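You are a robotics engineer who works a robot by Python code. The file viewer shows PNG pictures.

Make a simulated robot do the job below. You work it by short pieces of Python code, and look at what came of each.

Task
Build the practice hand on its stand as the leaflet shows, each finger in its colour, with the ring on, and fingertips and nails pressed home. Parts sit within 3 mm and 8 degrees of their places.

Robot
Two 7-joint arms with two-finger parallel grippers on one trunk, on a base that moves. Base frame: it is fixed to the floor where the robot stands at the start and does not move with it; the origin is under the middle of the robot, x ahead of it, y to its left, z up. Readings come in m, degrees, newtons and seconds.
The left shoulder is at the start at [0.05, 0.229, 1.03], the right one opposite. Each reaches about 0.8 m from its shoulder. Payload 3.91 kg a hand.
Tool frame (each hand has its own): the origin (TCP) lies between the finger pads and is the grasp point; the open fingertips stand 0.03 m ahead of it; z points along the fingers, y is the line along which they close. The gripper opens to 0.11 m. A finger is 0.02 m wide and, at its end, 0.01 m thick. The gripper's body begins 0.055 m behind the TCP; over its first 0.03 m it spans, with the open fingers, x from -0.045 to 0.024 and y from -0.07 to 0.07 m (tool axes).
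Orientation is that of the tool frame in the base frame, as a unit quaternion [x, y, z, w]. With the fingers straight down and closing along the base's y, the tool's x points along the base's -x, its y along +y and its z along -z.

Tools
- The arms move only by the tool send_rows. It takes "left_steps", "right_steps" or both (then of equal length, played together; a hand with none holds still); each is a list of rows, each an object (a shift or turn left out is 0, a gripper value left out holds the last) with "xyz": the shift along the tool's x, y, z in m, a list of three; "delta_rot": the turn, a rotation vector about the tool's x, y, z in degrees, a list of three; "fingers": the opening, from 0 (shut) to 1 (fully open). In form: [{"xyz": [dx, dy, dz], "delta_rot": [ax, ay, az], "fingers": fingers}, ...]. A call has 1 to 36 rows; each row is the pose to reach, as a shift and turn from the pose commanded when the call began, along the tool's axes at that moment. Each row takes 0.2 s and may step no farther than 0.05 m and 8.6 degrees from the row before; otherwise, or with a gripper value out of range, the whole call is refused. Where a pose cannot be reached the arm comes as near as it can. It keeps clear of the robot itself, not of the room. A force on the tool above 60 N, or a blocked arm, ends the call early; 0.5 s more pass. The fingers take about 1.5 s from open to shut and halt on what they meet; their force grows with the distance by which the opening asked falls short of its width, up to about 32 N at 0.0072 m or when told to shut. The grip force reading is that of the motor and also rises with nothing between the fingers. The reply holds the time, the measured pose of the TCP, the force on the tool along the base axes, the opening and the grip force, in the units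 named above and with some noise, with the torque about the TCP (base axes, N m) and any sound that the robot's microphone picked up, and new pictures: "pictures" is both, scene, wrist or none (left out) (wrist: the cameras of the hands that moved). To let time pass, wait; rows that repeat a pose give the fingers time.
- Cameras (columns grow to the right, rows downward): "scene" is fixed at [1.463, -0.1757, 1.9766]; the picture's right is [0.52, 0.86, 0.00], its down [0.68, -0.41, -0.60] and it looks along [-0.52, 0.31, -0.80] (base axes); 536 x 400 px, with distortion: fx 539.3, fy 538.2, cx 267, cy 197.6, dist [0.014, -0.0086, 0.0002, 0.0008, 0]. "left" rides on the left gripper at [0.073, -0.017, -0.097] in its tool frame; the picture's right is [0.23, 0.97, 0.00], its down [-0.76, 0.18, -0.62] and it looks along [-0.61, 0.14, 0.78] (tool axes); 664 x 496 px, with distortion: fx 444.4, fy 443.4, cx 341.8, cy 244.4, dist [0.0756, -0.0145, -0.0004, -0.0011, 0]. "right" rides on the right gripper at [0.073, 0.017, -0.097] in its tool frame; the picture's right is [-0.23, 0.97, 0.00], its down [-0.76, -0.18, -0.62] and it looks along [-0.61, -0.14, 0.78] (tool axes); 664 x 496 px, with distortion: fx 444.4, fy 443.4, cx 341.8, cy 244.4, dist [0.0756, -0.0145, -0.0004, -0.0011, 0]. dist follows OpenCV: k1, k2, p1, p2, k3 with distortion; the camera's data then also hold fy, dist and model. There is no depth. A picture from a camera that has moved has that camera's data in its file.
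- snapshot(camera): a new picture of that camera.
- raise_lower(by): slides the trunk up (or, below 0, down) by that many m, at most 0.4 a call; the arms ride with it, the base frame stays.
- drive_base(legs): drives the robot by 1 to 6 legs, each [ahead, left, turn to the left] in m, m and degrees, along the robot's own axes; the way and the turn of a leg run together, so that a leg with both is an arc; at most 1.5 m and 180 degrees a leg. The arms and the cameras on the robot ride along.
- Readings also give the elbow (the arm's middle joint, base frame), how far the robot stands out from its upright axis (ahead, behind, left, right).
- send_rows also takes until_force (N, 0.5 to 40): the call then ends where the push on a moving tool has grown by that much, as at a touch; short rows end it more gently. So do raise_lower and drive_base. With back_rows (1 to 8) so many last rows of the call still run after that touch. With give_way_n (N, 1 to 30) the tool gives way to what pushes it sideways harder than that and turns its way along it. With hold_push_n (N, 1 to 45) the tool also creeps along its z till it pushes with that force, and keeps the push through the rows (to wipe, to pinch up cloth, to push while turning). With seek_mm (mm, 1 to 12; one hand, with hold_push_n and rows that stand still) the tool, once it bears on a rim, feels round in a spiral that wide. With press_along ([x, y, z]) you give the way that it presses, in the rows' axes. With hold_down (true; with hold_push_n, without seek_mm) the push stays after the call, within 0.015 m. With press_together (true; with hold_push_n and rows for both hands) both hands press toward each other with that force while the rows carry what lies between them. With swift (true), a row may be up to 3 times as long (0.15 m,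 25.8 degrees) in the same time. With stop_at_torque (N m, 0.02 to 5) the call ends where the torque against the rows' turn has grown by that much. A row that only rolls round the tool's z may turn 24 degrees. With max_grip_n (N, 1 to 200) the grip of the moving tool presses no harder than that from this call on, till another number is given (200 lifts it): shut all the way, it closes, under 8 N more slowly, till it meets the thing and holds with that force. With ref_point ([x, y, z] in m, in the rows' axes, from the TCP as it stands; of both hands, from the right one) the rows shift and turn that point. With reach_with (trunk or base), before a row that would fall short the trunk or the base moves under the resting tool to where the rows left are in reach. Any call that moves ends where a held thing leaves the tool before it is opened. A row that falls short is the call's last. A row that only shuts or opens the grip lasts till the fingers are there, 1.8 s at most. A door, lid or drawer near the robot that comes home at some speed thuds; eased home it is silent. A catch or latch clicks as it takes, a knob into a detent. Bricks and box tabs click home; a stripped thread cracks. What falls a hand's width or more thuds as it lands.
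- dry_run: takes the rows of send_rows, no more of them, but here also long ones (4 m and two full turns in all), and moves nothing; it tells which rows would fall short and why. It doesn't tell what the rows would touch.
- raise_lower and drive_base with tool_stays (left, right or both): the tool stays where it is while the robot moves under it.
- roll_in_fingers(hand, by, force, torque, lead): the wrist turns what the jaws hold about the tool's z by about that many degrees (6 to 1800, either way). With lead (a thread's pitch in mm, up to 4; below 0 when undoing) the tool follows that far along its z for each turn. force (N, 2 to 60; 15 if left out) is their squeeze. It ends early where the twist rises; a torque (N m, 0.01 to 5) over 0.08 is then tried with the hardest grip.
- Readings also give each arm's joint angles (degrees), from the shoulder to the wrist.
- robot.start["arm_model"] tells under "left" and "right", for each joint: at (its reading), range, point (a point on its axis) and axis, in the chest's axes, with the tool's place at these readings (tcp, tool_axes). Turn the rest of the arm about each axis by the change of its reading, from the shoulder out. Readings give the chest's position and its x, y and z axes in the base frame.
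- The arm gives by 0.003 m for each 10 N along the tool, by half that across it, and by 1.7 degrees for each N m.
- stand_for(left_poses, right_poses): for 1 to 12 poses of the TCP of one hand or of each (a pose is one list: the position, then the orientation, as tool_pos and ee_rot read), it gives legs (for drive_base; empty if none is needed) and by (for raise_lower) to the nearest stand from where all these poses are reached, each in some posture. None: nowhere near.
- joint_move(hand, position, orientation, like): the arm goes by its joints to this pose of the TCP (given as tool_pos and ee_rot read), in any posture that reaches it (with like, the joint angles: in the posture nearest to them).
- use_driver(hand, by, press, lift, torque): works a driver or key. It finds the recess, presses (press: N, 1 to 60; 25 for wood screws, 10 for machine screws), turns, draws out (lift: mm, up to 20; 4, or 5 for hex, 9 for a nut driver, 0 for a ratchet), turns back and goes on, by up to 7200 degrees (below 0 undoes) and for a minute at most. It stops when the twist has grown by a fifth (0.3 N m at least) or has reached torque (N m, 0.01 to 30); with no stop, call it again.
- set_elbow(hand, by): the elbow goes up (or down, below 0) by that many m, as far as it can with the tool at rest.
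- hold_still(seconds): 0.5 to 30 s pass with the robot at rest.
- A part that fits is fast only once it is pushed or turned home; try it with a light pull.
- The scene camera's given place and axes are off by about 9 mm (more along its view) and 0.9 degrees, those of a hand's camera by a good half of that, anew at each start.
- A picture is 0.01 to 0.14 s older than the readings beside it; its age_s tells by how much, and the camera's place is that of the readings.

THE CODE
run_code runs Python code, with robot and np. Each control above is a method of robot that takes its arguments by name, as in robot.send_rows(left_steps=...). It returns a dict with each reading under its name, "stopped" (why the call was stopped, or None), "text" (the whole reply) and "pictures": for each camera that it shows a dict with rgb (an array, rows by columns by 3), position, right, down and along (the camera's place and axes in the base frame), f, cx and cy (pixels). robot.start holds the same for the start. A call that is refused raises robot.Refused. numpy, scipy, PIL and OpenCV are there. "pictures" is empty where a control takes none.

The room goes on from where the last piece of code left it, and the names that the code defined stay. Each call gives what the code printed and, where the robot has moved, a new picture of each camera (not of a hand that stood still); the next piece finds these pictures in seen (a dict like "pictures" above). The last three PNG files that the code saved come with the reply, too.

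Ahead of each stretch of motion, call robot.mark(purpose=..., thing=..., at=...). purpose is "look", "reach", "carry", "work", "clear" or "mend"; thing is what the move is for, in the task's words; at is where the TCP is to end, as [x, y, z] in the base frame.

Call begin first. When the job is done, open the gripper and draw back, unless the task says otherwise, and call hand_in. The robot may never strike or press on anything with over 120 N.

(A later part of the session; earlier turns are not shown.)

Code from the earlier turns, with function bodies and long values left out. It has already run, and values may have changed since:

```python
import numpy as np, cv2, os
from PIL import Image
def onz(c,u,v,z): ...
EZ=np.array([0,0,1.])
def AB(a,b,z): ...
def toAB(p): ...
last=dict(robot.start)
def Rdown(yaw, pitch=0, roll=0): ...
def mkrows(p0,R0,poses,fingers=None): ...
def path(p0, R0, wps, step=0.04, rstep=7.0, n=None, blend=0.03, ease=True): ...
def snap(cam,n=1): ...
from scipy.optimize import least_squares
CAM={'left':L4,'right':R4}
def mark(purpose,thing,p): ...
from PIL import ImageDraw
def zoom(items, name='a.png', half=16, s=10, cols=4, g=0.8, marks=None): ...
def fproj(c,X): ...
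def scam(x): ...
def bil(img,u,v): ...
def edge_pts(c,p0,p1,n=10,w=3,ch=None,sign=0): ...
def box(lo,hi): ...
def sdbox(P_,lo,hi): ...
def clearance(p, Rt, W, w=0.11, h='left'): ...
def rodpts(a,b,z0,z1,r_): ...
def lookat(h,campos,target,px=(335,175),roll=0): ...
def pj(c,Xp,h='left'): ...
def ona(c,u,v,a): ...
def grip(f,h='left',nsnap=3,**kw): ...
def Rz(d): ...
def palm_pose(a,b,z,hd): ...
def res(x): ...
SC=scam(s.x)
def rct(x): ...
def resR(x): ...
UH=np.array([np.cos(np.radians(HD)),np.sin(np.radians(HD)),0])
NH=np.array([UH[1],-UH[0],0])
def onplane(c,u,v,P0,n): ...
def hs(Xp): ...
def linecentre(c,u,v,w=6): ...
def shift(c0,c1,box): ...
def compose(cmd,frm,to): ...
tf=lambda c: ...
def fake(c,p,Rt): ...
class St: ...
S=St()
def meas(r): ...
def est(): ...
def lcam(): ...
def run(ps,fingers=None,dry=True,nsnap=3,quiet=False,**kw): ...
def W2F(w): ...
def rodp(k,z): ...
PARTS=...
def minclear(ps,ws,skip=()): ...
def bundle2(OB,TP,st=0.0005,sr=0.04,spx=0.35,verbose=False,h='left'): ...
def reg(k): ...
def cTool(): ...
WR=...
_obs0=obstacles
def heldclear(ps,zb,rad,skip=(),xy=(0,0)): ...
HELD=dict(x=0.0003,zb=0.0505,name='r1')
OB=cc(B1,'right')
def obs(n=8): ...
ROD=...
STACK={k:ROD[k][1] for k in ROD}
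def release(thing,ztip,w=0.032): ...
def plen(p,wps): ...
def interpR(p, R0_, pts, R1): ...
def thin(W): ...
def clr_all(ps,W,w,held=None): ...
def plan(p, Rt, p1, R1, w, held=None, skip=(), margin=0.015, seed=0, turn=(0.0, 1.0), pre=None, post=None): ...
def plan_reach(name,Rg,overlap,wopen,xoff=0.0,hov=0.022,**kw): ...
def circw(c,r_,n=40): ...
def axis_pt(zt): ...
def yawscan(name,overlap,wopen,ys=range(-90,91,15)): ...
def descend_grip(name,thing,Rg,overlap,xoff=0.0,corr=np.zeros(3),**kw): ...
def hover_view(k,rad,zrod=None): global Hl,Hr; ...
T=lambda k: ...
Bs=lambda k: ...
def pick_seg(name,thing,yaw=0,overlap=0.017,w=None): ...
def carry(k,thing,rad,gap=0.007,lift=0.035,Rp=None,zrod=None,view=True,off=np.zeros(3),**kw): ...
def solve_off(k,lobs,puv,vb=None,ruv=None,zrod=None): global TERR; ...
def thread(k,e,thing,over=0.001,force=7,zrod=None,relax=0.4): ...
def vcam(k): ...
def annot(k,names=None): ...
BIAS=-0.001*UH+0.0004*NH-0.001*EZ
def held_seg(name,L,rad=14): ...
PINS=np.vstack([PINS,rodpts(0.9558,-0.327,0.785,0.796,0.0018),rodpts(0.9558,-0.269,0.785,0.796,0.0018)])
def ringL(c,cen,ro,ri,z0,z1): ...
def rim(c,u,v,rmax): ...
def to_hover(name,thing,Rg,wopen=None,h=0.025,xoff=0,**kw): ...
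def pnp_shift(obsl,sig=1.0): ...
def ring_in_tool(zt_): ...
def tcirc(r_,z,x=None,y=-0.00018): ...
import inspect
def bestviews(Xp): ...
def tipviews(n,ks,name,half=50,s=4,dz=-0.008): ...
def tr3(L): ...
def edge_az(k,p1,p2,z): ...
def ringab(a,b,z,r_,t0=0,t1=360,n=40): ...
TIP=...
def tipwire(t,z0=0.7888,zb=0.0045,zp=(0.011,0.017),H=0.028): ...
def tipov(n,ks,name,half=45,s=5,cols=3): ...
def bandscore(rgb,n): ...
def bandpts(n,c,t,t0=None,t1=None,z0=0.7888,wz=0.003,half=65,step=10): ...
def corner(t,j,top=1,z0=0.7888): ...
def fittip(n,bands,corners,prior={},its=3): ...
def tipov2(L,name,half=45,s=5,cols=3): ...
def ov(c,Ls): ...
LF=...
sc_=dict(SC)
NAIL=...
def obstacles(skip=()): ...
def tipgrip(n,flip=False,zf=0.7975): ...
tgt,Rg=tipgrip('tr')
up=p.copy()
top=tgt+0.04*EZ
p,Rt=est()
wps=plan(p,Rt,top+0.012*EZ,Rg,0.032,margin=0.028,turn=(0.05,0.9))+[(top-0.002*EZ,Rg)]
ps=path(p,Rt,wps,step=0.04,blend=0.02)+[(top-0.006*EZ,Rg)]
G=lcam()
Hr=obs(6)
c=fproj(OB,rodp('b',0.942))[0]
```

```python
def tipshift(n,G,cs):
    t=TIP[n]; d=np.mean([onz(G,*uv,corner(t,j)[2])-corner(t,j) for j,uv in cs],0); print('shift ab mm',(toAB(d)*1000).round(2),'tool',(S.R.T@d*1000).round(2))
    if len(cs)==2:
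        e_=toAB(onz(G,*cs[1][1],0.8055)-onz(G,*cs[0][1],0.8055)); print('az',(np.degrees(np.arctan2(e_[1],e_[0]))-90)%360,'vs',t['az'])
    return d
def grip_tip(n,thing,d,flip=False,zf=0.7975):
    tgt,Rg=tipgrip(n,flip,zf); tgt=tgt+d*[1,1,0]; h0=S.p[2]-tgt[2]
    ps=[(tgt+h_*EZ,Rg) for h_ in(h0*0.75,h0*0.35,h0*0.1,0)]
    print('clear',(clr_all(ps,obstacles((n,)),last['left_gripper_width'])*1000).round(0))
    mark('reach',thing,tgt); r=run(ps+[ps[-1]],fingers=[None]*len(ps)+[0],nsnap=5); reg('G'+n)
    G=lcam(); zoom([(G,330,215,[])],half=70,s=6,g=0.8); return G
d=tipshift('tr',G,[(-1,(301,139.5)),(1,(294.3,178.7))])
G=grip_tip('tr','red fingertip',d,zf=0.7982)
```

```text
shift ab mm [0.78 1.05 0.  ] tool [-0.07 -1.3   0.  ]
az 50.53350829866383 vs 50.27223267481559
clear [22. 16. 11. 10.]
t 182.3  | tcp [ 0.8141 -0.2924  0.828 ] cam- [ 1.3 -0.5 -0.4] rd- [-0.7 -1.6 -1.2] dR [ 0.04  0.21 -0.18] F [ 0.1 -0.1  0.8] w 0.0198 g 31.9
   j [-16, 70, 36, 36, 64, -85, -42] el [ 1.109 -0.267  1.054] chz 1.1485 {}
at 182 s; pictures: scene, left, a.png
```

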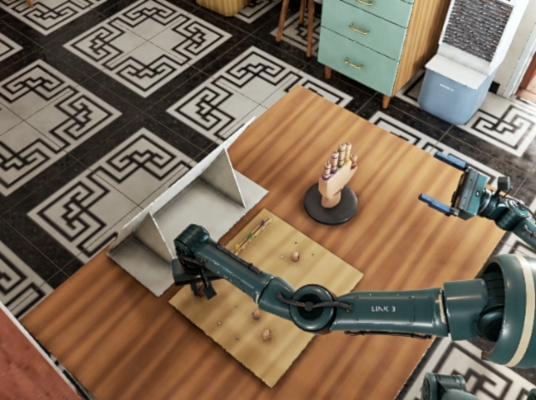

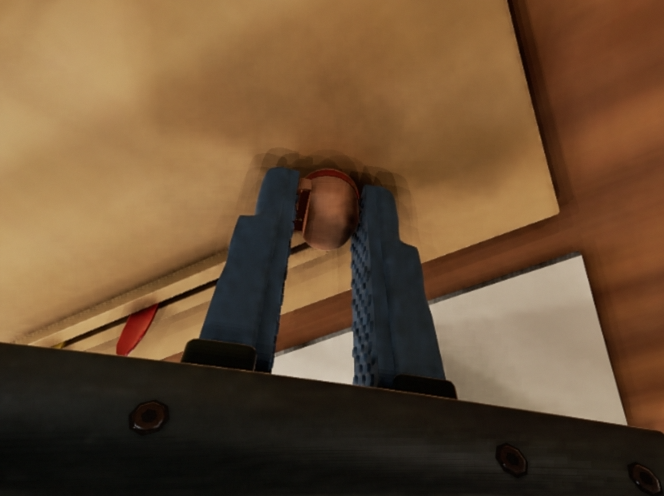

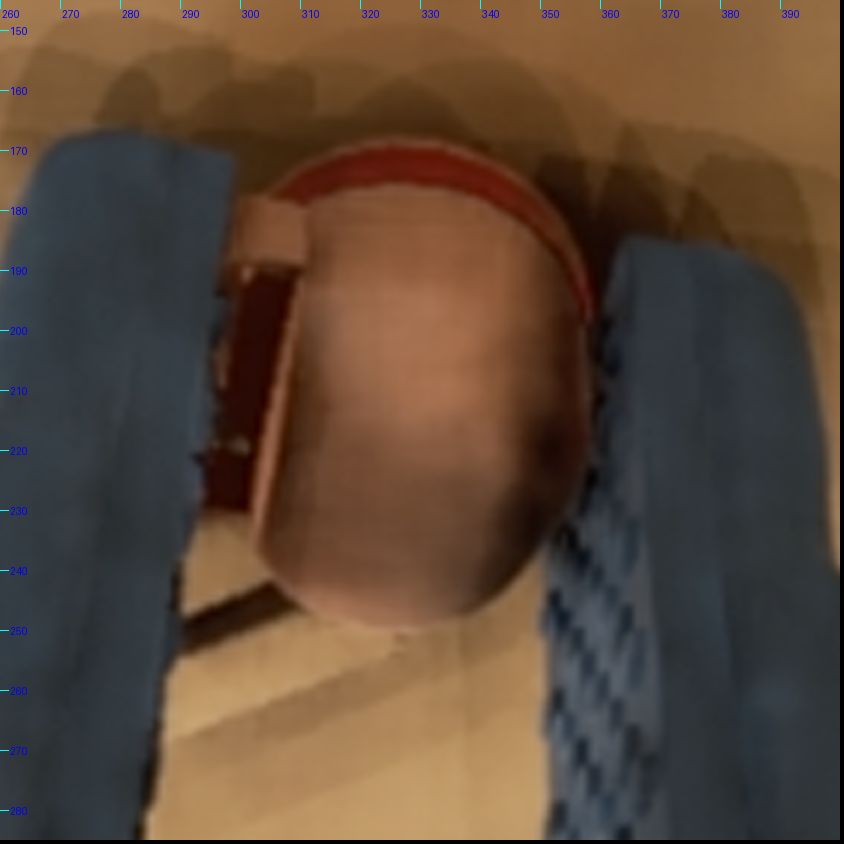

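```python
def held_tip(n,G,flip=False,half=60):
    t=dict(TIP[n]); a0=toAB(S.p); t.update(a=a0[0],b=a0[1]); Rt=tf(CAM['left'])[1]
    for it in range(3):
        pts=bandpts(n,G,t,half=half,step=6); Q=np.array([toAB(onz(G,*q,0.7888+t['zb'])) for q in pts])
        s=least_squares(lambda x:(np.hypot(Q[:,0]-x[0],Q[:,1]-x[1])-t['r'])/0.0002,[t['a'],t['b']],loss='soft_l1'); t['a'],t['b']=s.x
    s2=least_squares(lambda x:(np.hypot(Q[:,0]-x[0],Q[:,1]-x[1])-x[2])/0.0002,[t['a'],t['b'],t['r']],loss='soft_l1')
    v=Rt.T@(AB(t['a'],t['b'],0.7888)-S.p); v2=Rt.T@(AB(s2.x[0],s2.x[1],0.7888)-S.p)
    HELD.clear(); HELD.update(name=n,x=float(v[0]),y=float(v[1]),zb=float(v[2]))
    print('held',n,'x,y,zb mm',(v*1000).round(2),'n',len(pts),'rms %.2f'%np.sqrt((s.fun**2).mean()),'free r',round(s2.x[2]*1000,2),(v2*1000).round(2))
    zoom([(G,328,205,pts,[fproj(G,L_) for L_ in tipwire(t)])],half=55,s=7,g=0.8,name='c.png'); return t
t_=held_tip('tr',G)
```

```text
held tr x,y,zb mm [ 0.18  0.19 39.22] n 15 rms 0.29 free r 10.1 [ 0.37  0.22 39.22]
at 182 s; pictures: c.png
```

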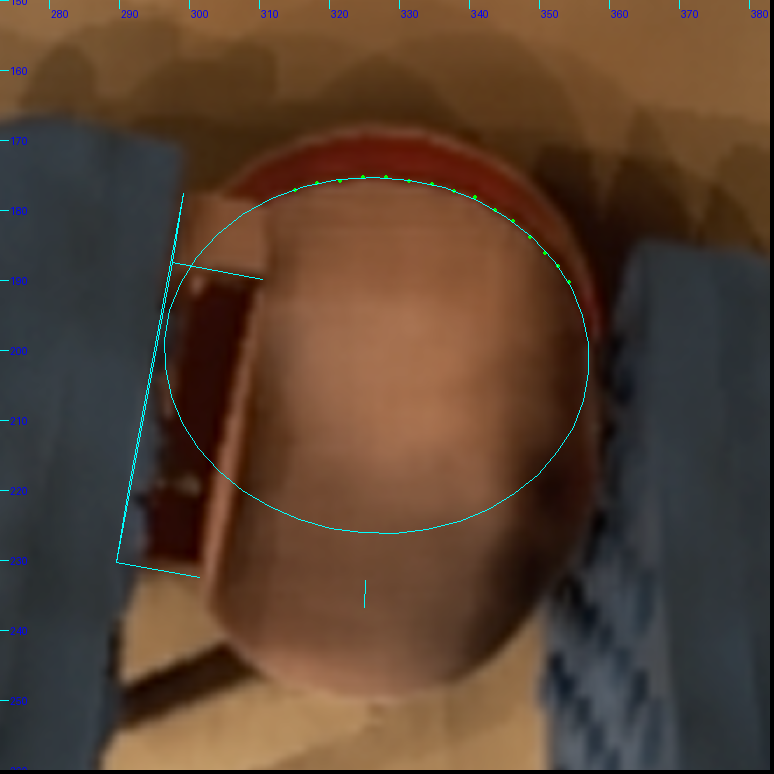

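```python
def axis_pt(zt): return S.p+S.R@np.array([HELD['x'],HELD.get('y',0),zt])
src=inspect.getsource(carry).replace("Rp@[HELD['x'],0,0]","Rp@[HELD['x'],HELD.get('y',0),0]"); exec(src)
src=inspect.getsource(solve_off).replace("HELD['x']+x[3]*1e-3,0,","HELD['x']+x[3]*1e-3,HELD.get('y',0),"); exec(src)
r=carry('r','red fingertip',0.0103,gap=0.005,off=BIAS,turn=(0.0,0.8))
```

```text
plan length 0.607 (straight 0.513) violation 0.0 mm, ends 24 11
rows 21 clear [  3.  17.  27.  46.  60.  76.  99. 106. 116. 123.  93.  65.  35.  24.
  24.  23.  20.  12.  11.   7.   4.]
t 186.9  | tcp [0.8975 0.1973 0.9752] cam- [-0.4  0.3  1.1] rd- [ 0.1 -0.9  1.5] dR [0.19 0.14 0.2 ] F [ 1.  -0.5 -0.3] w 0.0197 g 32.1
   j [-65, 132, 42, 55, 121, -77, -38] el [ 1.072 -0.04   1.224] chz 1.149 {}
pred tips {'g': [399.7, 161.8], 'y': [354.2, 230.8], 'r': [328.3, 184.3]} 
pred bases {'g': [393.5, 131.1], 'y': [353.3, 204.5], 'r': [328.9, 170.4]}
observer: rod tip pred [394.9 186.8] part bottom pred [393.8 181.1]
at 187 s; pictures: scene, left, a.png, b.png
```

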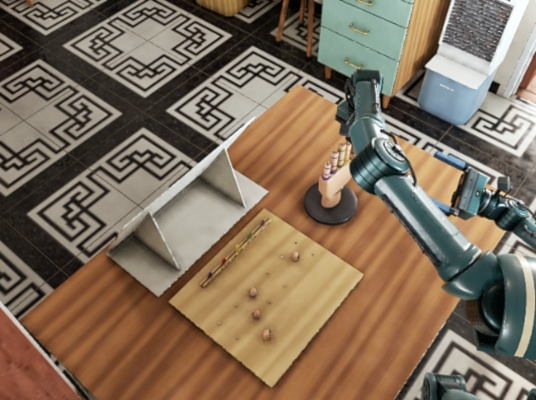

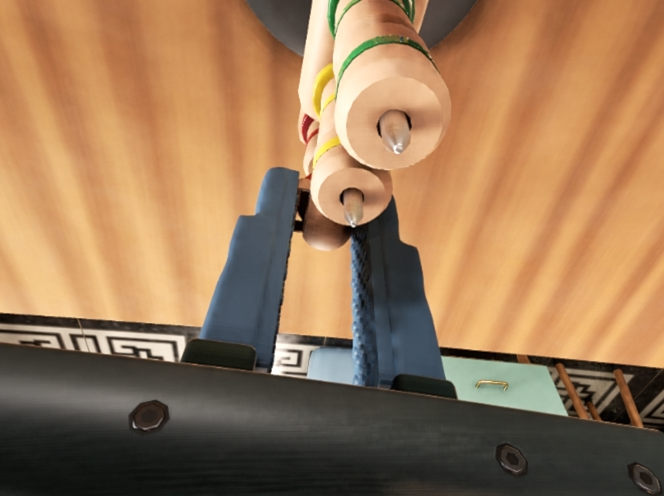

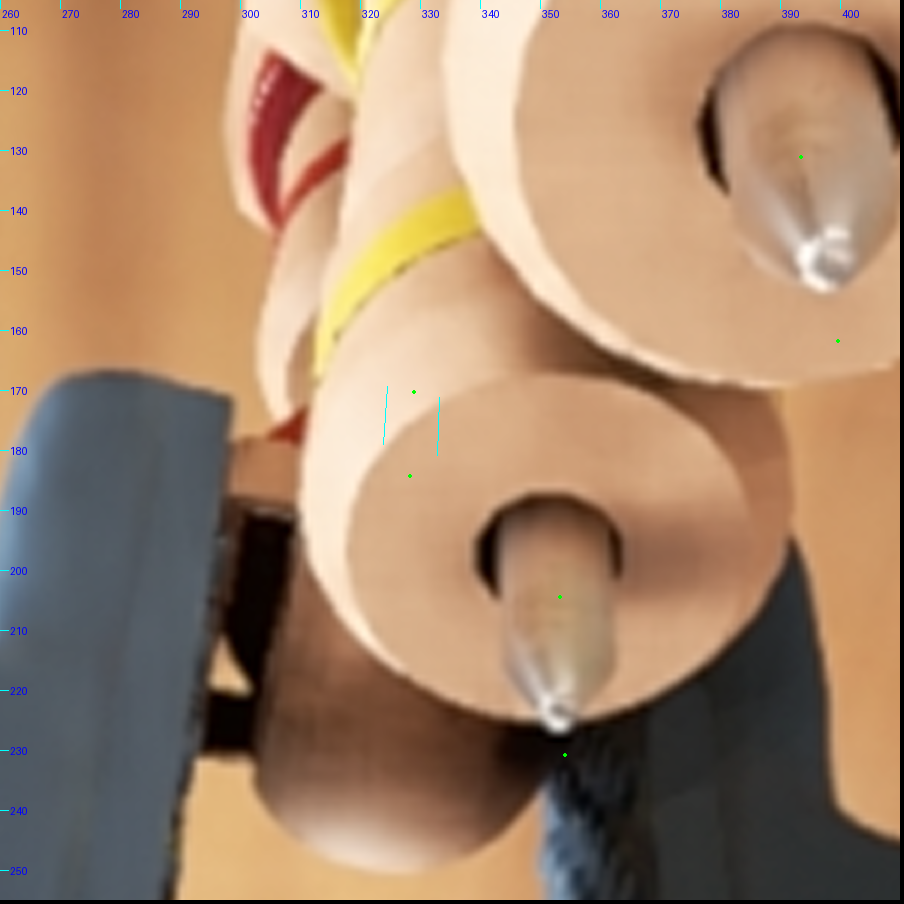

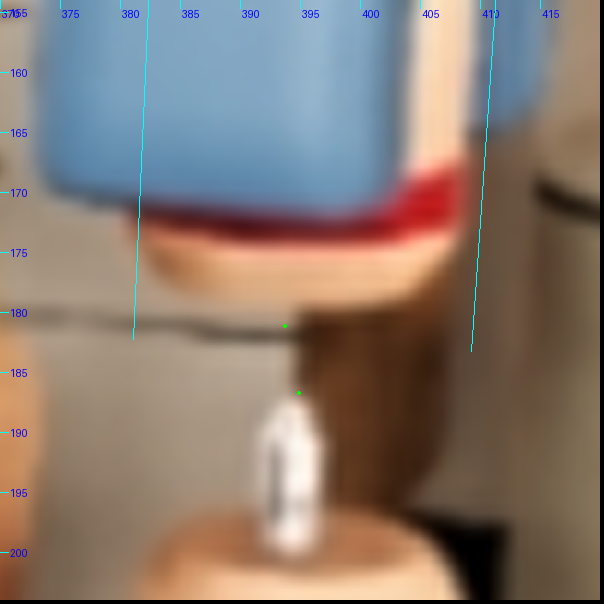

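```python
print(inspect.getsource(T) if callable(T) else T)
e=solve_off('r',[(T('g'),(397.8,149)),(T('y'),(353,224))],(394.5,172),vb=177.8,ruv=(394.3,190))
```

```text
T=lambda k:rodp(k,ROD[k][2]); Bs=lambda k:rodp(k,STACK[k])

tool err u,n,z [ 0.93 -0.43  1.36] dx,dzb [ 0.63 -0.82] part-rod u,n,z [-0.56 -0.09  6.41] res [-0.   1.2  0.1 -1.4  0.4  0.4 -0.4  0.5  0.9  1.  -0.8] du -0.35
at 187 s; pictures: none, as the robot has not moved
```

```python
r=thread('r',e,'red fingertip',over=0.001,force=7)
print(r['text'])
def obview(k,z=None,name='b.png',half=30,s=10,g=1.4):
    global Hr
    Hr=obs(6); c=fproj(OB,rodp(k,z or STACK[k]))[0]; zoom([(Hr,c[0],c[1],[c])],name=name,half=half,s=s,g=g)
obview('r')
```

```text
t 188.4 STOP stopped in row 4 (left hand): the force on the tool changed by as much | tcp [0.8976 0.1979 0.9632] cam- [ 0.9 -0.6 -0.1] rd- [-0.7 -0.9  1.3] dR [0.22 0.03 0.19] F [-1.  -0.5  0.1] w 0.0197 g 32.2
   j [-66, 133, 39, 55, 124, -74, -38] el [ 1.072 -0.037  1.223] chz 1.1483 {}
dropped 12.0 of 17.5 mm
time_s: 188.4
left_tool_pos: [0.7797, 0.4851, 0.9645]
left_ee_rot: [0.791, -0.612, -0.002, -0.002]
left_contact_force: [-0.8, -0.8, 0.1]
left_moment: [-0.02, 0.04, 0.0]
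left_gripper_width: 0.0197
left_finger_force: 32.2
left_joint angles: [-65.6, 133.3, 38.6, 55.3, 123.6, -74.1, -38.5]
left_elbow: [1.0225, 0.323, 1.2231]
right_tool_pos: [0.9779, 0.5819, 0.9724]
right_ee_rot: [0.264, -0.534, 0.174, 0.784]
right_contact_force: [0.0, 0.1, -0.2]
right_moment: [-0.03, 0.0, -0.04]
right_gripper_width: 0.11
right_finger_force: 0.0
right_joint angles: [35.8, -16.1, -49.4, 58.8, -46.2, 31.4, -124.7]
right_elbow: [1.4198, 0.7396, 0.9152]
left joints allow a turn about the tool's z of: [130.0, -220.0]
trunk travel left (down, up): [-0.367, 0.136]
robot x, y, heading: [1.5073, 0.4925, 138.8]
stands out: [0.601, 0.295, 0.541, 0.295]
chest position: [1.5095, 0.4902, 1.1483]
chest axes: [[-0.7572, 0.6531, 0.0], [-0.6531, -0.7572, -0.0001], [-0.0001, 0.0, 1.0]]
stopped in row 4 (left hand): the force on the tool changed by as much as was asked; the commanded pose now lies on the row's line, as far along as the tool got
at 188 s; pictures: scene, left, b.png
```

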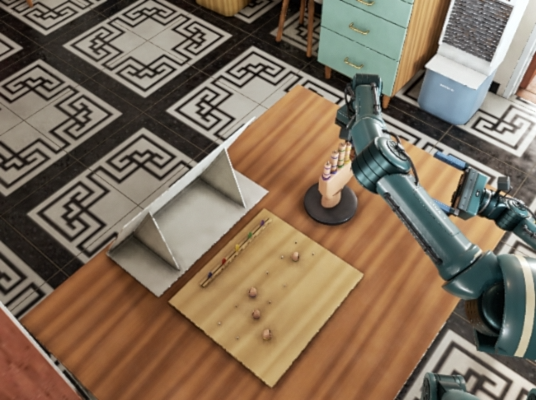

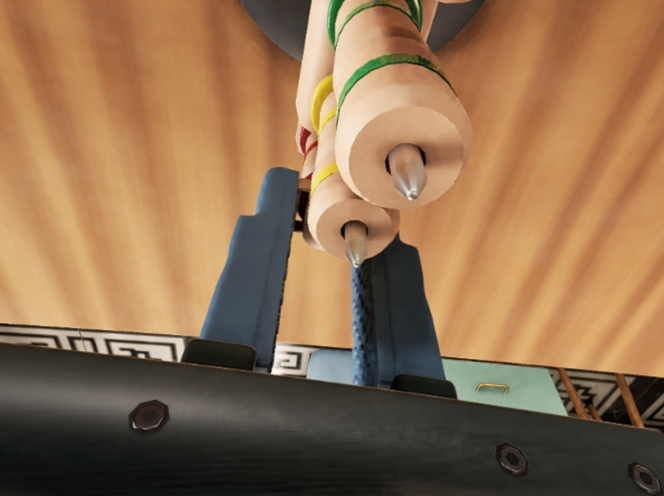

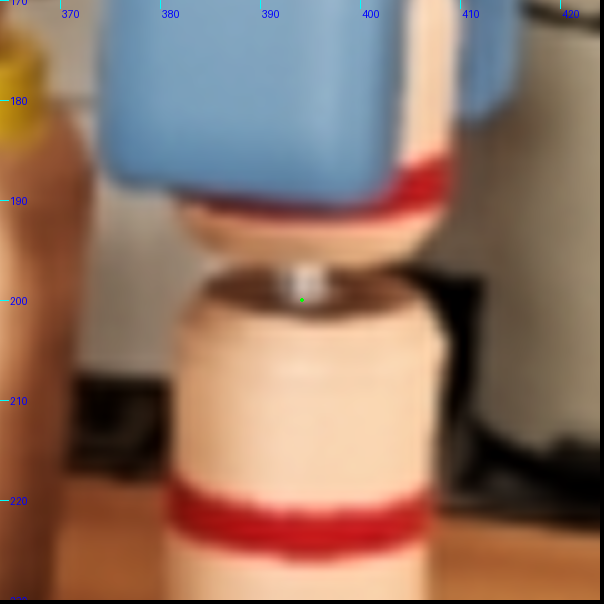

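```python
def press(thing,depth,force,step=0.002):
    p,Rt=est(); n_=int(np.ceil(depth/step)); ps=[(p-depth*(i+1)/n_*EZ,Rt) for i in range(n_)]
    mark('work',thing,ps[-1][0]); r=run(ps,until_force=force); print('pressed %.1f mm'%((p[2]-S.p[2])*1000),[l for l in r['text'].split('\n') if 'heard' in l]); return r
r=press('red fingertip',0.010,20)
obview('r')
```

```text
t 189.8  | tcp [0.8976 0.1979 0.9532] cam- [1.7 0.1 5.5] rd- [-0.8  1.1  6.3] dR [0.23 0.3  0.19] F [-0.9 -2.5  9.7] w 0.0197 g 31.6
   j [-66, 133, 39, 55, 124, -74, -38] el [ 1.07  -0.04   1.222] chz 1.1481 {'heard': 'snap'}
pressed 10.0 mm ['heard: snap']
at 190 s; pictures: scene, left, b.png
```

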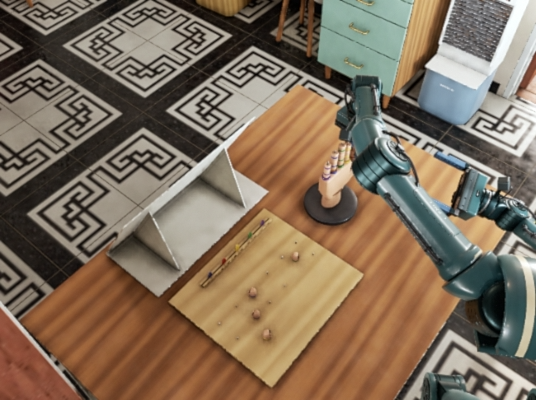

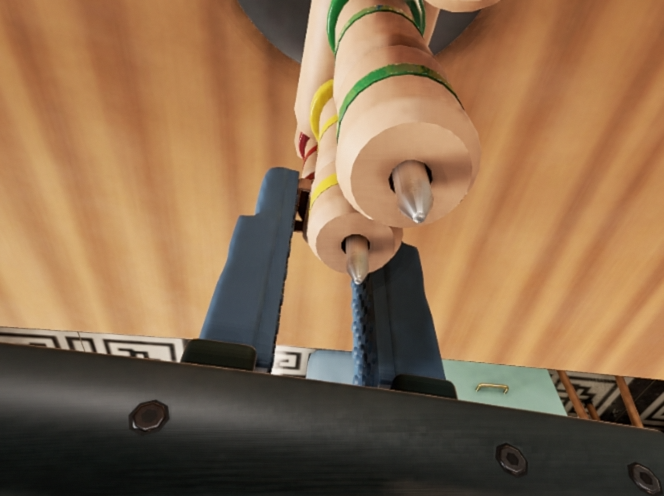

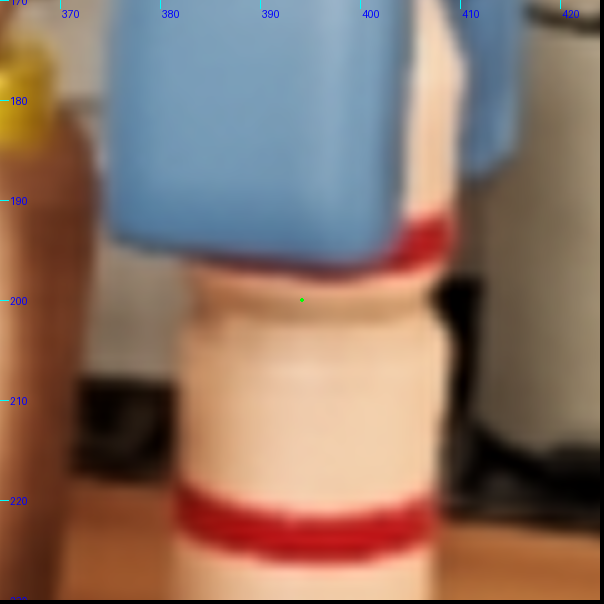

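```python
def pull(thing,up):
    p,Rt=est(); q=p+up*EZ; mark('work',thing,q); n_=max(2,int(np.ceil(up/0.004)))
    return run([(p+up*(i+1)/n_*EZ,Rt) for i in range(n_)]+[(q,Rt)])
r=pull('red fingertip',0.0072); obview('r')
```

```text
t 190.5  | tcp [0.8976 0.1979 0.9595] cam- [ 0.3  0.  -1.5] rd- [-1.   1.1  0.1] dR [0.15 0.08 0.24] F [ 0.1 -0.8 -1.9] w 0.0197 g 31.6
   j [-66, 133, 39, 55, 124, -74, -38] el [ 1.071 -0.039  1.223] chz 1.1467 {}
at 191 s; pictures: scene, b.png
```

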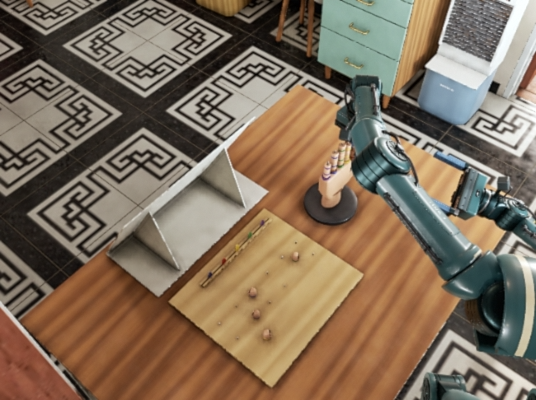

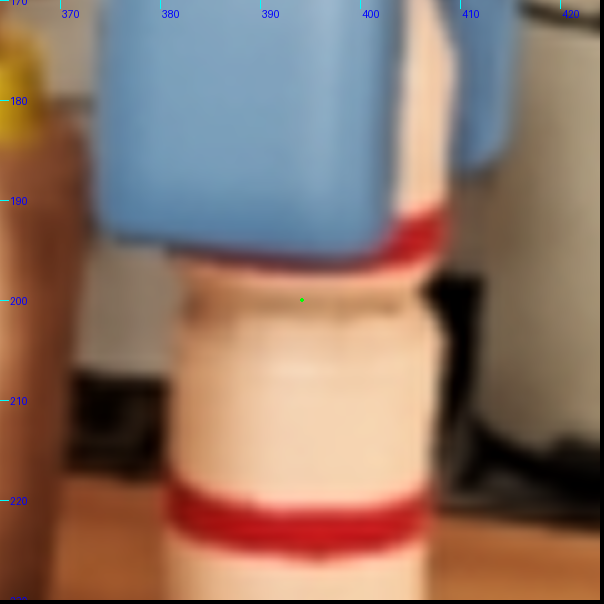

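```python
EXTRA={}
_obs1=obstacles
def obstacles(skip=()): return np.vstack([_obs1(skip)]+[v for k,v in EXTRA.items() if k not in skip])
def add_tip(k):
    a_,b_,_=toAB(rodp(k,0)); t=TIP['t'+k]; W=[rodpts(a_,b_,STACK[k],STACK[k]+0.0285-t['r']*0.9,t['r'])]
    for s_ in(-1,0,1):
        a_,b_,_=toAB(rodp(k,0)+(t['d']-0.002)*NH+s_*(t['w']/2-0.002)*UH); W.append(rodpts(a_,b_,STACK[k]+0.011,STACK[k]+0.016,0.0025))
    EXTRA['t'+k]=np.vstack(W)
def hover_tip(n,thing,flip=False,h=0.034,w=None,turn=(0.1,0.9),**kw):
    tgt,Rg=tipgrip(n,flip); top=tgt+h*EZ; p,Rt=est(); w_=w or last['left_gripper_width']
    wps=plan(p,Rt,top+0.018*EZ,Rg,w_,margin=0.028,turn=turn,**kw)+[(top+0.004*EZ,Rg)]
    ps=path(p,Rt,wps,step=0.04,blend=0.02)+[(top,Rg)]
    print(len(ps),(clr_all(ps,obstacles(),w_)*1000).round(0))
    mark('reach',thing,top); r=run(ps,nsnap=5,fingers=None if w is None else W2F(w)); reg('H'+n); G=lcam(); tipov2([(n,G)],'a.png',half=50,s=8); return G
add_tip('r')
r=release('red fingertip',STACK['r']+0.0285+0.008)
G=hover_tip('ty','yellow fingertip')
obview('r',STACK['r']+0.014,half=30,s=12,g=1.2)
```

```text
t 191.6  | tcp [0.8976 0.1979 0.9882] cam- [-0.1  0.1  1.3] rd- [-2.  -0.6  0.5] dR [ 0.22  0.03 -0.33] F [-0.1  0.1 -0.5] w 0.0318 g 0.0
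plan length 0.566 (straight 0.502) violation 0.0 mm, ends 14 33
17 [ 15.  23.  23.  30.  27.  41.  65.  97. 106.  99. 102.  93.  67.  46.
  33.  20.  17.]
t 195.5  | tcp [ 1.0047 -0.2798  0.8615] cam- [ 1.1  1.2 -0.8] rd- [ 0.8 -0.5  1. ] dR [ 0.19 -0.03 -0.25] F [ 0.  -0.2 -0.2] w 0.0318 g 0.0
   j [-52, 36, 73, 104, 62, -103, -20] el [ 1.286 -0.371  0.992] chz 1.1469 {}
at 195 s; pictures: scene, left, a.png, b.png
```

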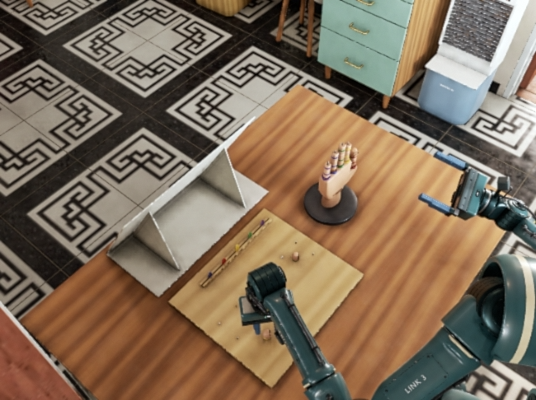

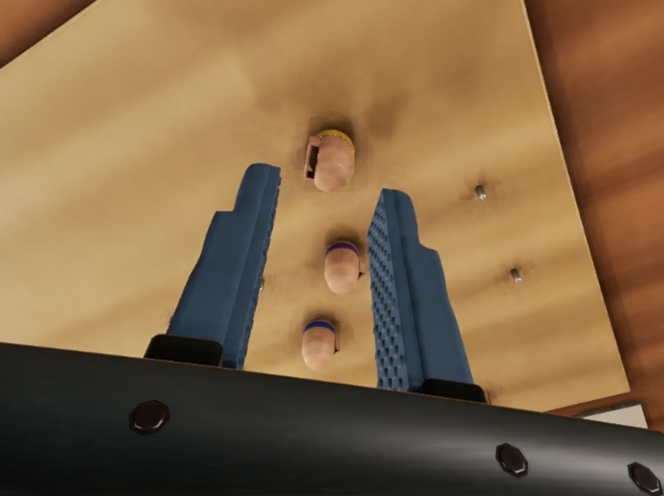

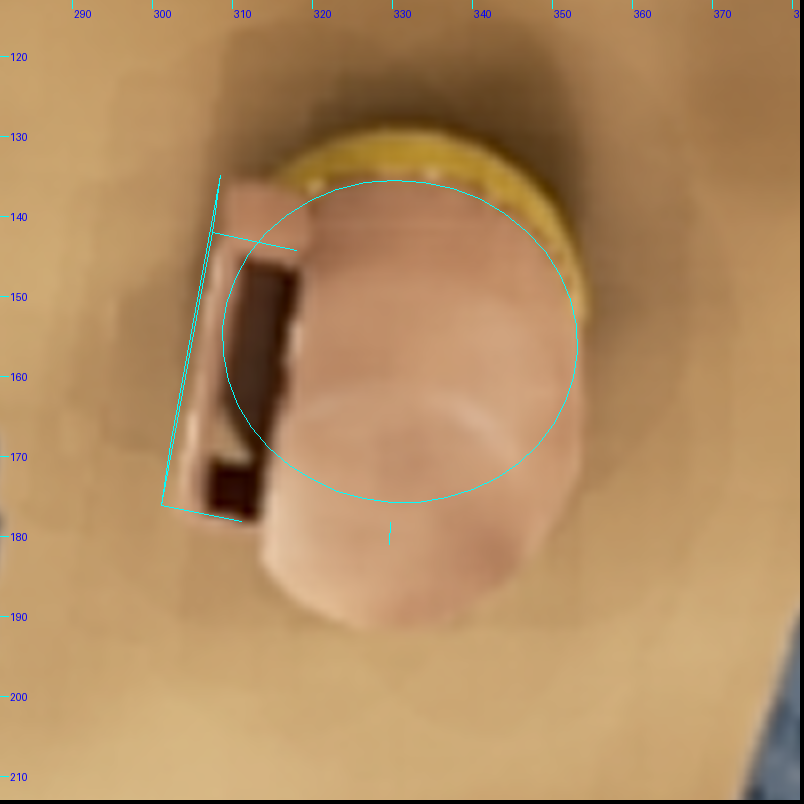

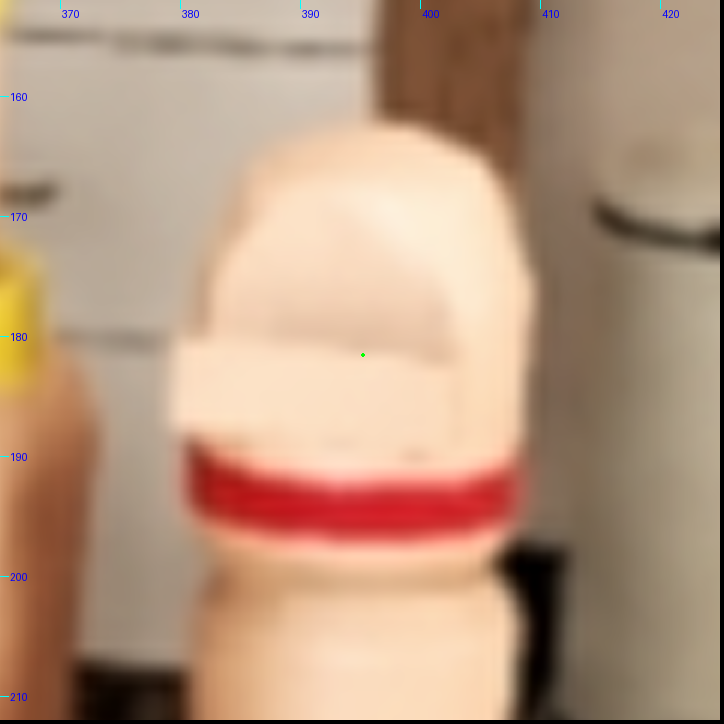

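```python
def refit(n,G,cs,r0=None):
    t=TIP[n]; t['zb']=0.0087; t['zp']=(0.0108,0.0168)
    fittip(n,[(G,(-60,60))],[(G,j,uv) for j,uv in cs],prior=dict(zb=(0.0087,0.00005),zt=(0.0168,0.0003),r=(r0 or t['r'],0.0003)))
    PARTS[n]=np.array([t['a'],t['b'],0.8172]); tipov2([(n,G)],'b.png',half=45,s=7)
refit('ty',G,[(-1,(308.3,142.5)),(1,(302.5,178.5))],r0=0.0092)
assert abs(TIP['ty']['az']-48.9)<4
G=grip_tip('ty','yellow fingertip',np.zeros(3),zf=0.7978)
t_=held_tip('ty',G)
```

```text
ty {'a': 1.0043, 'b': -0.2803, 'r': 9.1, 'az': 49.8, 'd': 9.6, 'w': 15.5, 'zb': 8.7, 'zt': 16.8} rms 0.23 [9]
clear [36. 33. 33. 33.]
t 197.0  | tcp [ 1.0045 -0.2801  0.8278] cam- [-0.7  1.4 -0.7] rd- [-2.5  0.1  0. ] dR [ 0.21  0.02 -0.06] F [0.4 0.2 0.3] w 0.0175 g 32.0
   j [-50, 34, 68, 101, 59, -98, -20] el [ 1.292 -0.364  0.984] chz 1.1469 {}
held ty x,y,zb mm [ 0.86  0.02 39.  ] n 15 rms 0.72 free r 8.99 [ 0.98  0.05 39.  ]
at 197 s; pictures: scene, left, b.png, a.png, c.png
```

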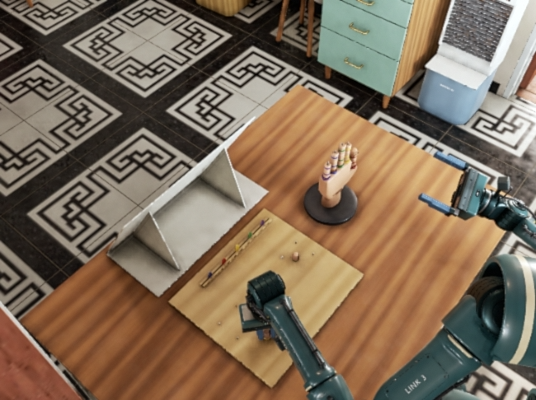

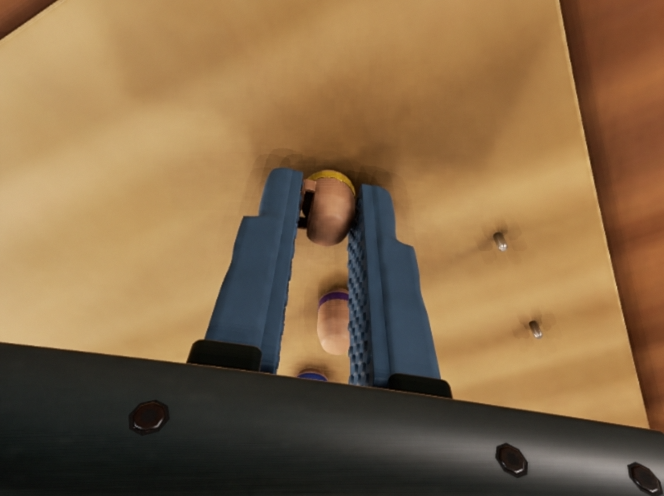

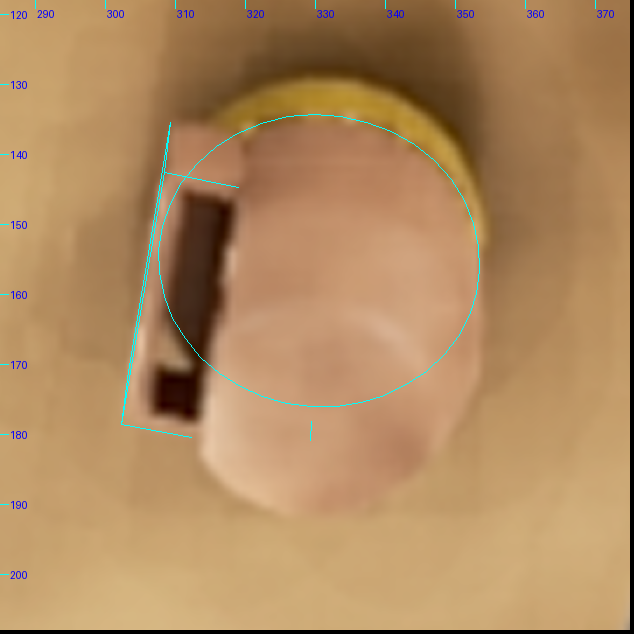

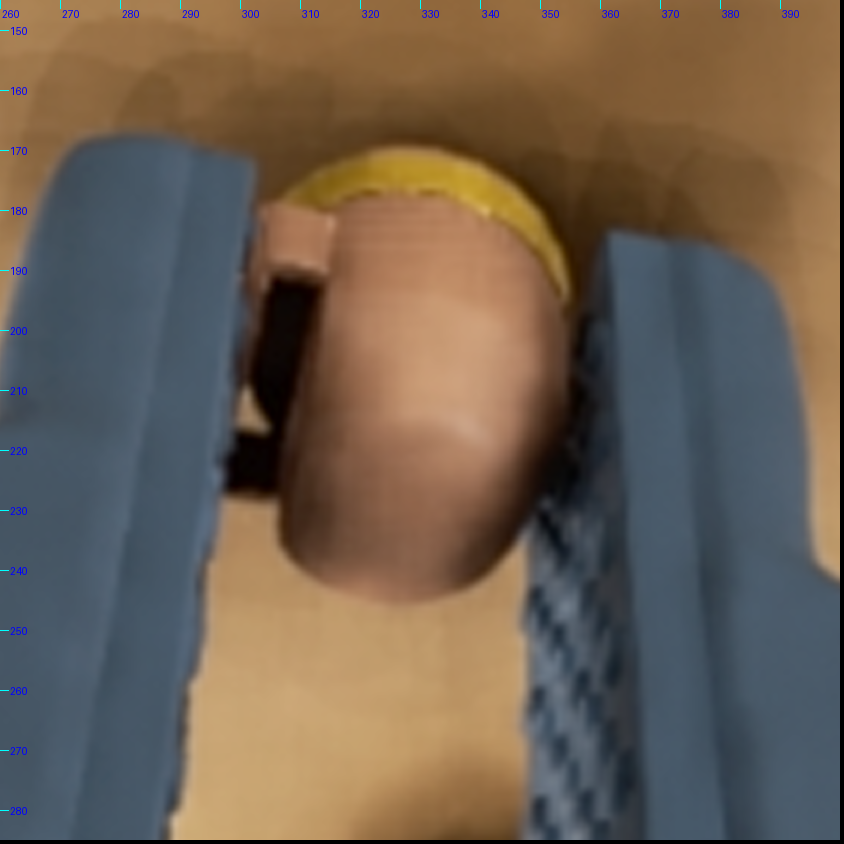

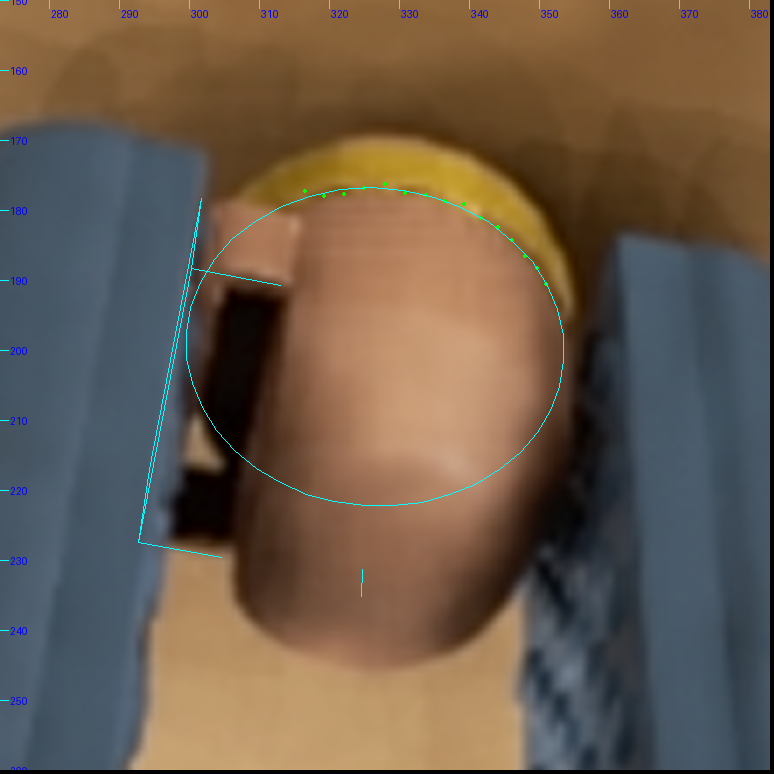

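```python
HELD['y']=0.0002
r=carry('y','yellow fingertip',0.0091,gap=0.005,off=BIAS,turn=(0.0,0.8))
```

```text
plan length 0.519 (straight 0.500) violation 0.0 mm, ends 37 14
rows 19 clear [ 33.  35.  33.  51.  76.  98. 109. 115. 131. 118.  85.  57.  36.  21.
  17.  12.  10.   5.   2.]
t 201.2  | tcp [0.8945 0.1651 1.0454] cam- [ 1.  -0.4  0.7] rd- [ 0.1 -0.3  0.5] dR [ 0.28 -0.02  0.06] F [-0.4  0.4 -0.2] w 0.0173 g 32.5
   j [-56, 127, 46, 59, 115, -87, -38] el [ 1.072 -0.08   1.248] chz 1.1466 {}
pred tips {'b': [363.2, 50.5], 'g': [344.0, 142.7], 'y': [329.1, 183.1], 'r': [319.9, 166.3]} 
pred bases {'b': [362.2, 41.0], 'g': [344.0, 129.1], 'y': [329.7, 170.3], 'r': [320.7, 157.2]}
observer: rod tip pred [355.8  83.7] part bottom pred [354.3  77.2]
at 201 s; pictures: scene, left, a.png, b.png
```

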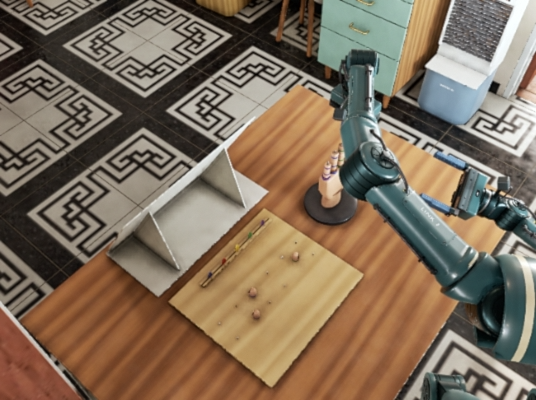

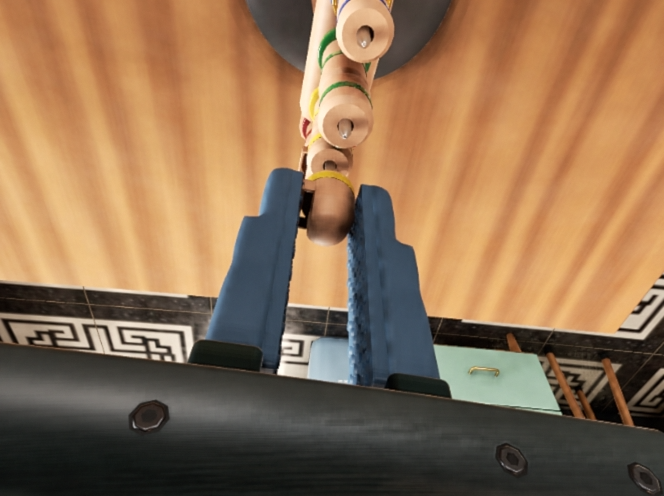

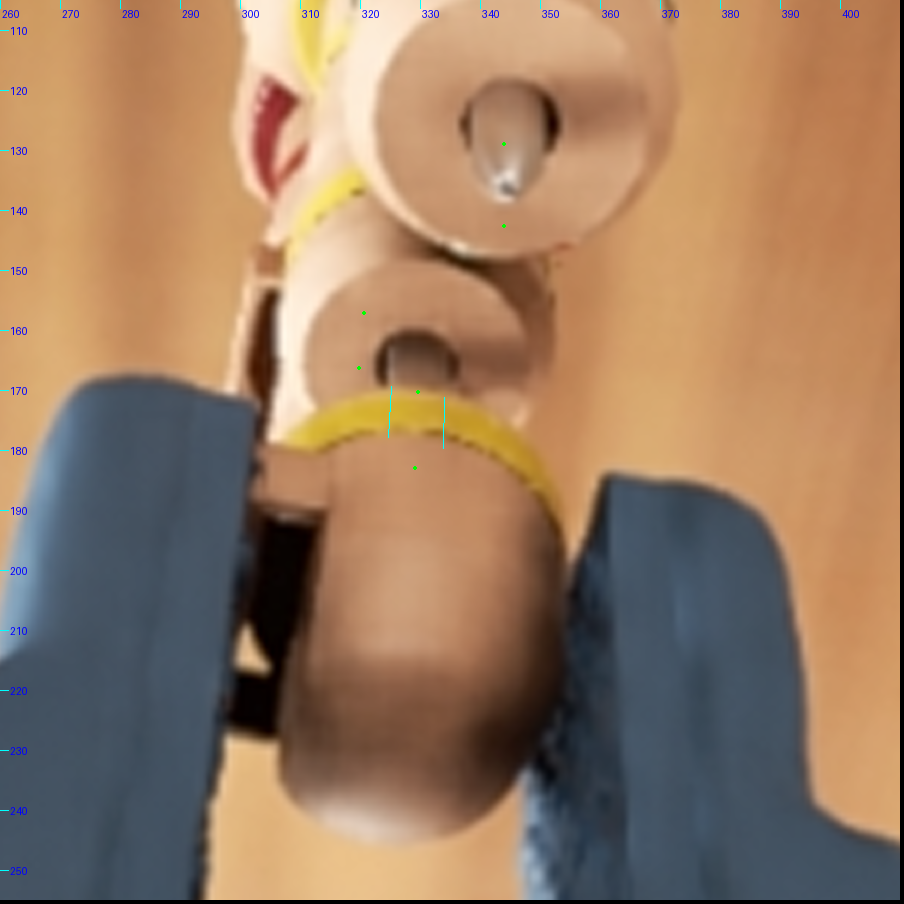

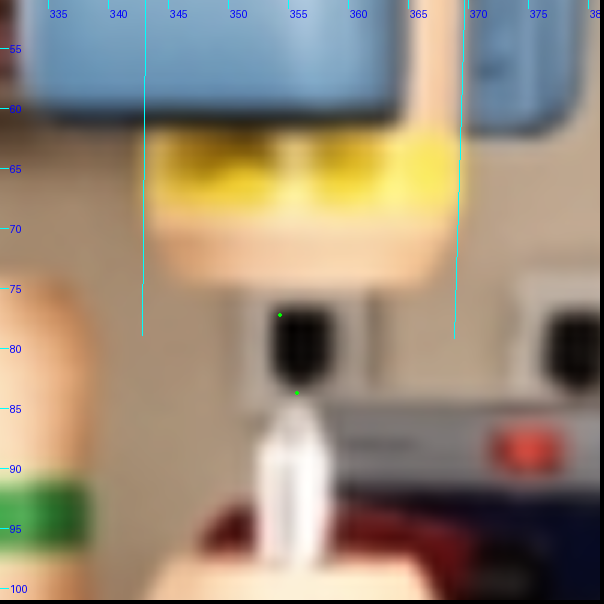

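```python
def seat(k,e,thing,over=0.0045,force=18,relax=0.4):
    p,Rt=est(); zrod=ROD[k][2]; d=-np.array([e[0],e[1],0]); drop=e[2]+zrod-STACK[k]; d2=d+relax*TERR*[1,1,0]
    w0=(p+d-min(0.003,e[2]*0.4)*EZ,Rt); wps=[(p+d-(e[2]+0.003)*EZ,Rt),(p+d2*0.5+d*0.5-(drop-0.003)*EZ,Rt)]
    ps=[w0]+path(*w0,wps,step=0.004,ease=False,blend=0); ps+=path(*ps[-1],[(p+d2*0.5+d*0.5-(drop+over)*EZ,Rt)],step=0.002,ease=False,blend=0)
    mark('work',thing,p+d-drop*EZ); r=run(ps,until_force=force); print('dropped %.1f; seat at %.1f mm'%((p[2]-S.p[2])*1000,drop*1000)); return r
e=solve_off('y',[(T('g'),(344.3,136.7)),(Bs('y'),(329.7,165.5))],(356.15,66),vb=75,ruv=(355.4,92))
assert np.linalg.norm(e[:2])<0.002
r=seat('y',e,'yellow fingertip'); obview('y')
```

```text
tool err u,n,z [ 1.24 -0.23  1.29] dx,dzb [ 0.11 -0.14] part-rod u,n,z [0.3  0.25 5.64] res [-0.2  0.1  0.2  0.2  0.1  0.1 -0.4  0.8  0.9  0.2 -0.1] du -0.15
t 203.3  | tcp [0.8942 0.165  1.0261] cam- [1.4 0.2 5.1] rd- [-0.2  0.1  5.1] dR [0.27 0.18 0.11] F [-0.2 -1.2  7.2] w 0.0173 g 31.4
   j [-57, 127, 42, 59, 117, -84, -38] el [ 1.07  -0.078  1.244] chz 1.1475 {'heard': 'snap'}
dropped 19.3; seat at 14.8 mm
at 203 s; pictures: scene, left, b.png
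```

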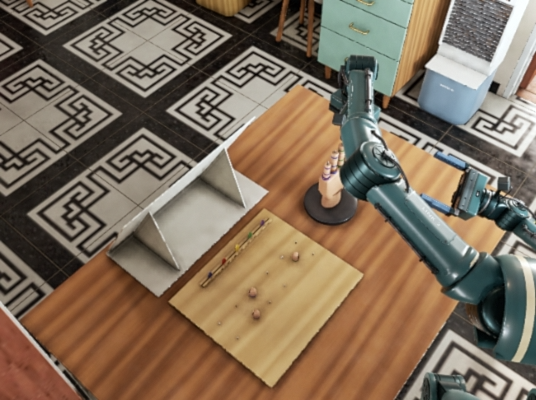

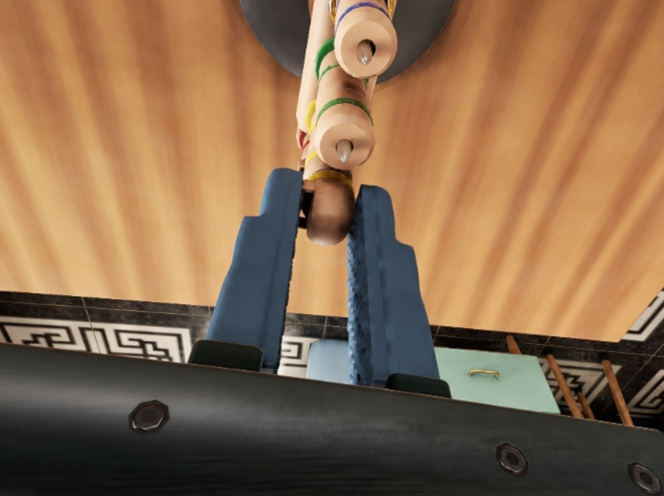

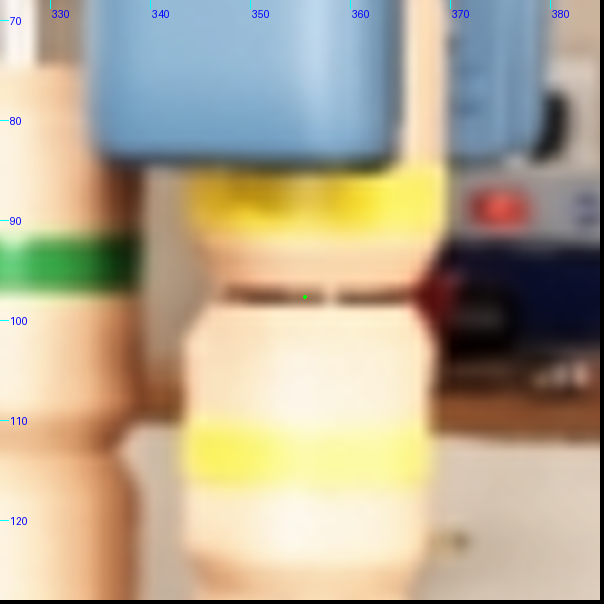

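```python
def pull(thing,up):
    p,Rt=est(); q=p+up*EZ; mark('work',thing,q); n_=max(2,int(np.ceil(up/0.004))); S.t=last['time_s']+5
    r=run([(p+up*(i+1)/n_*EZ,Rt) for i in range(n_)]+[(q,Rt)],quiet=True); S.t=r['time_s']; return r
r=pull('yellow fingertip',0.0060); obview('y',name='c.png')
assert r['left_contact_force'][2]<-1.5
add_tip('y'); r=release('yellow fingertip',STACK['y']+0.0285+0.008)
G=hover_tip('tg','green fingertip')
obview('y',STACK['y']+0.014,half=30,s=12,g=1.4)
```

```text
t 203.9  | tcp [0.8942 0.165  1.0321] cam- [-0.3  0.4 -0.2] rd- [-0.5  0.2 -0.9] dR [ 0.15 -0.12  0.12] F [ 1.  -1.3 -1.4] w 0.0173 g 32.3
Traceback (most recent call last):
  File "code127", line 5, in <module>
    assert r['left_contact_force'][2]<-1.5
           ^^^^^^^^^^^^^^^^^^^^^^^^^^^^^^^
AssertionError
at 204 s; pictures: scene, c.png
```

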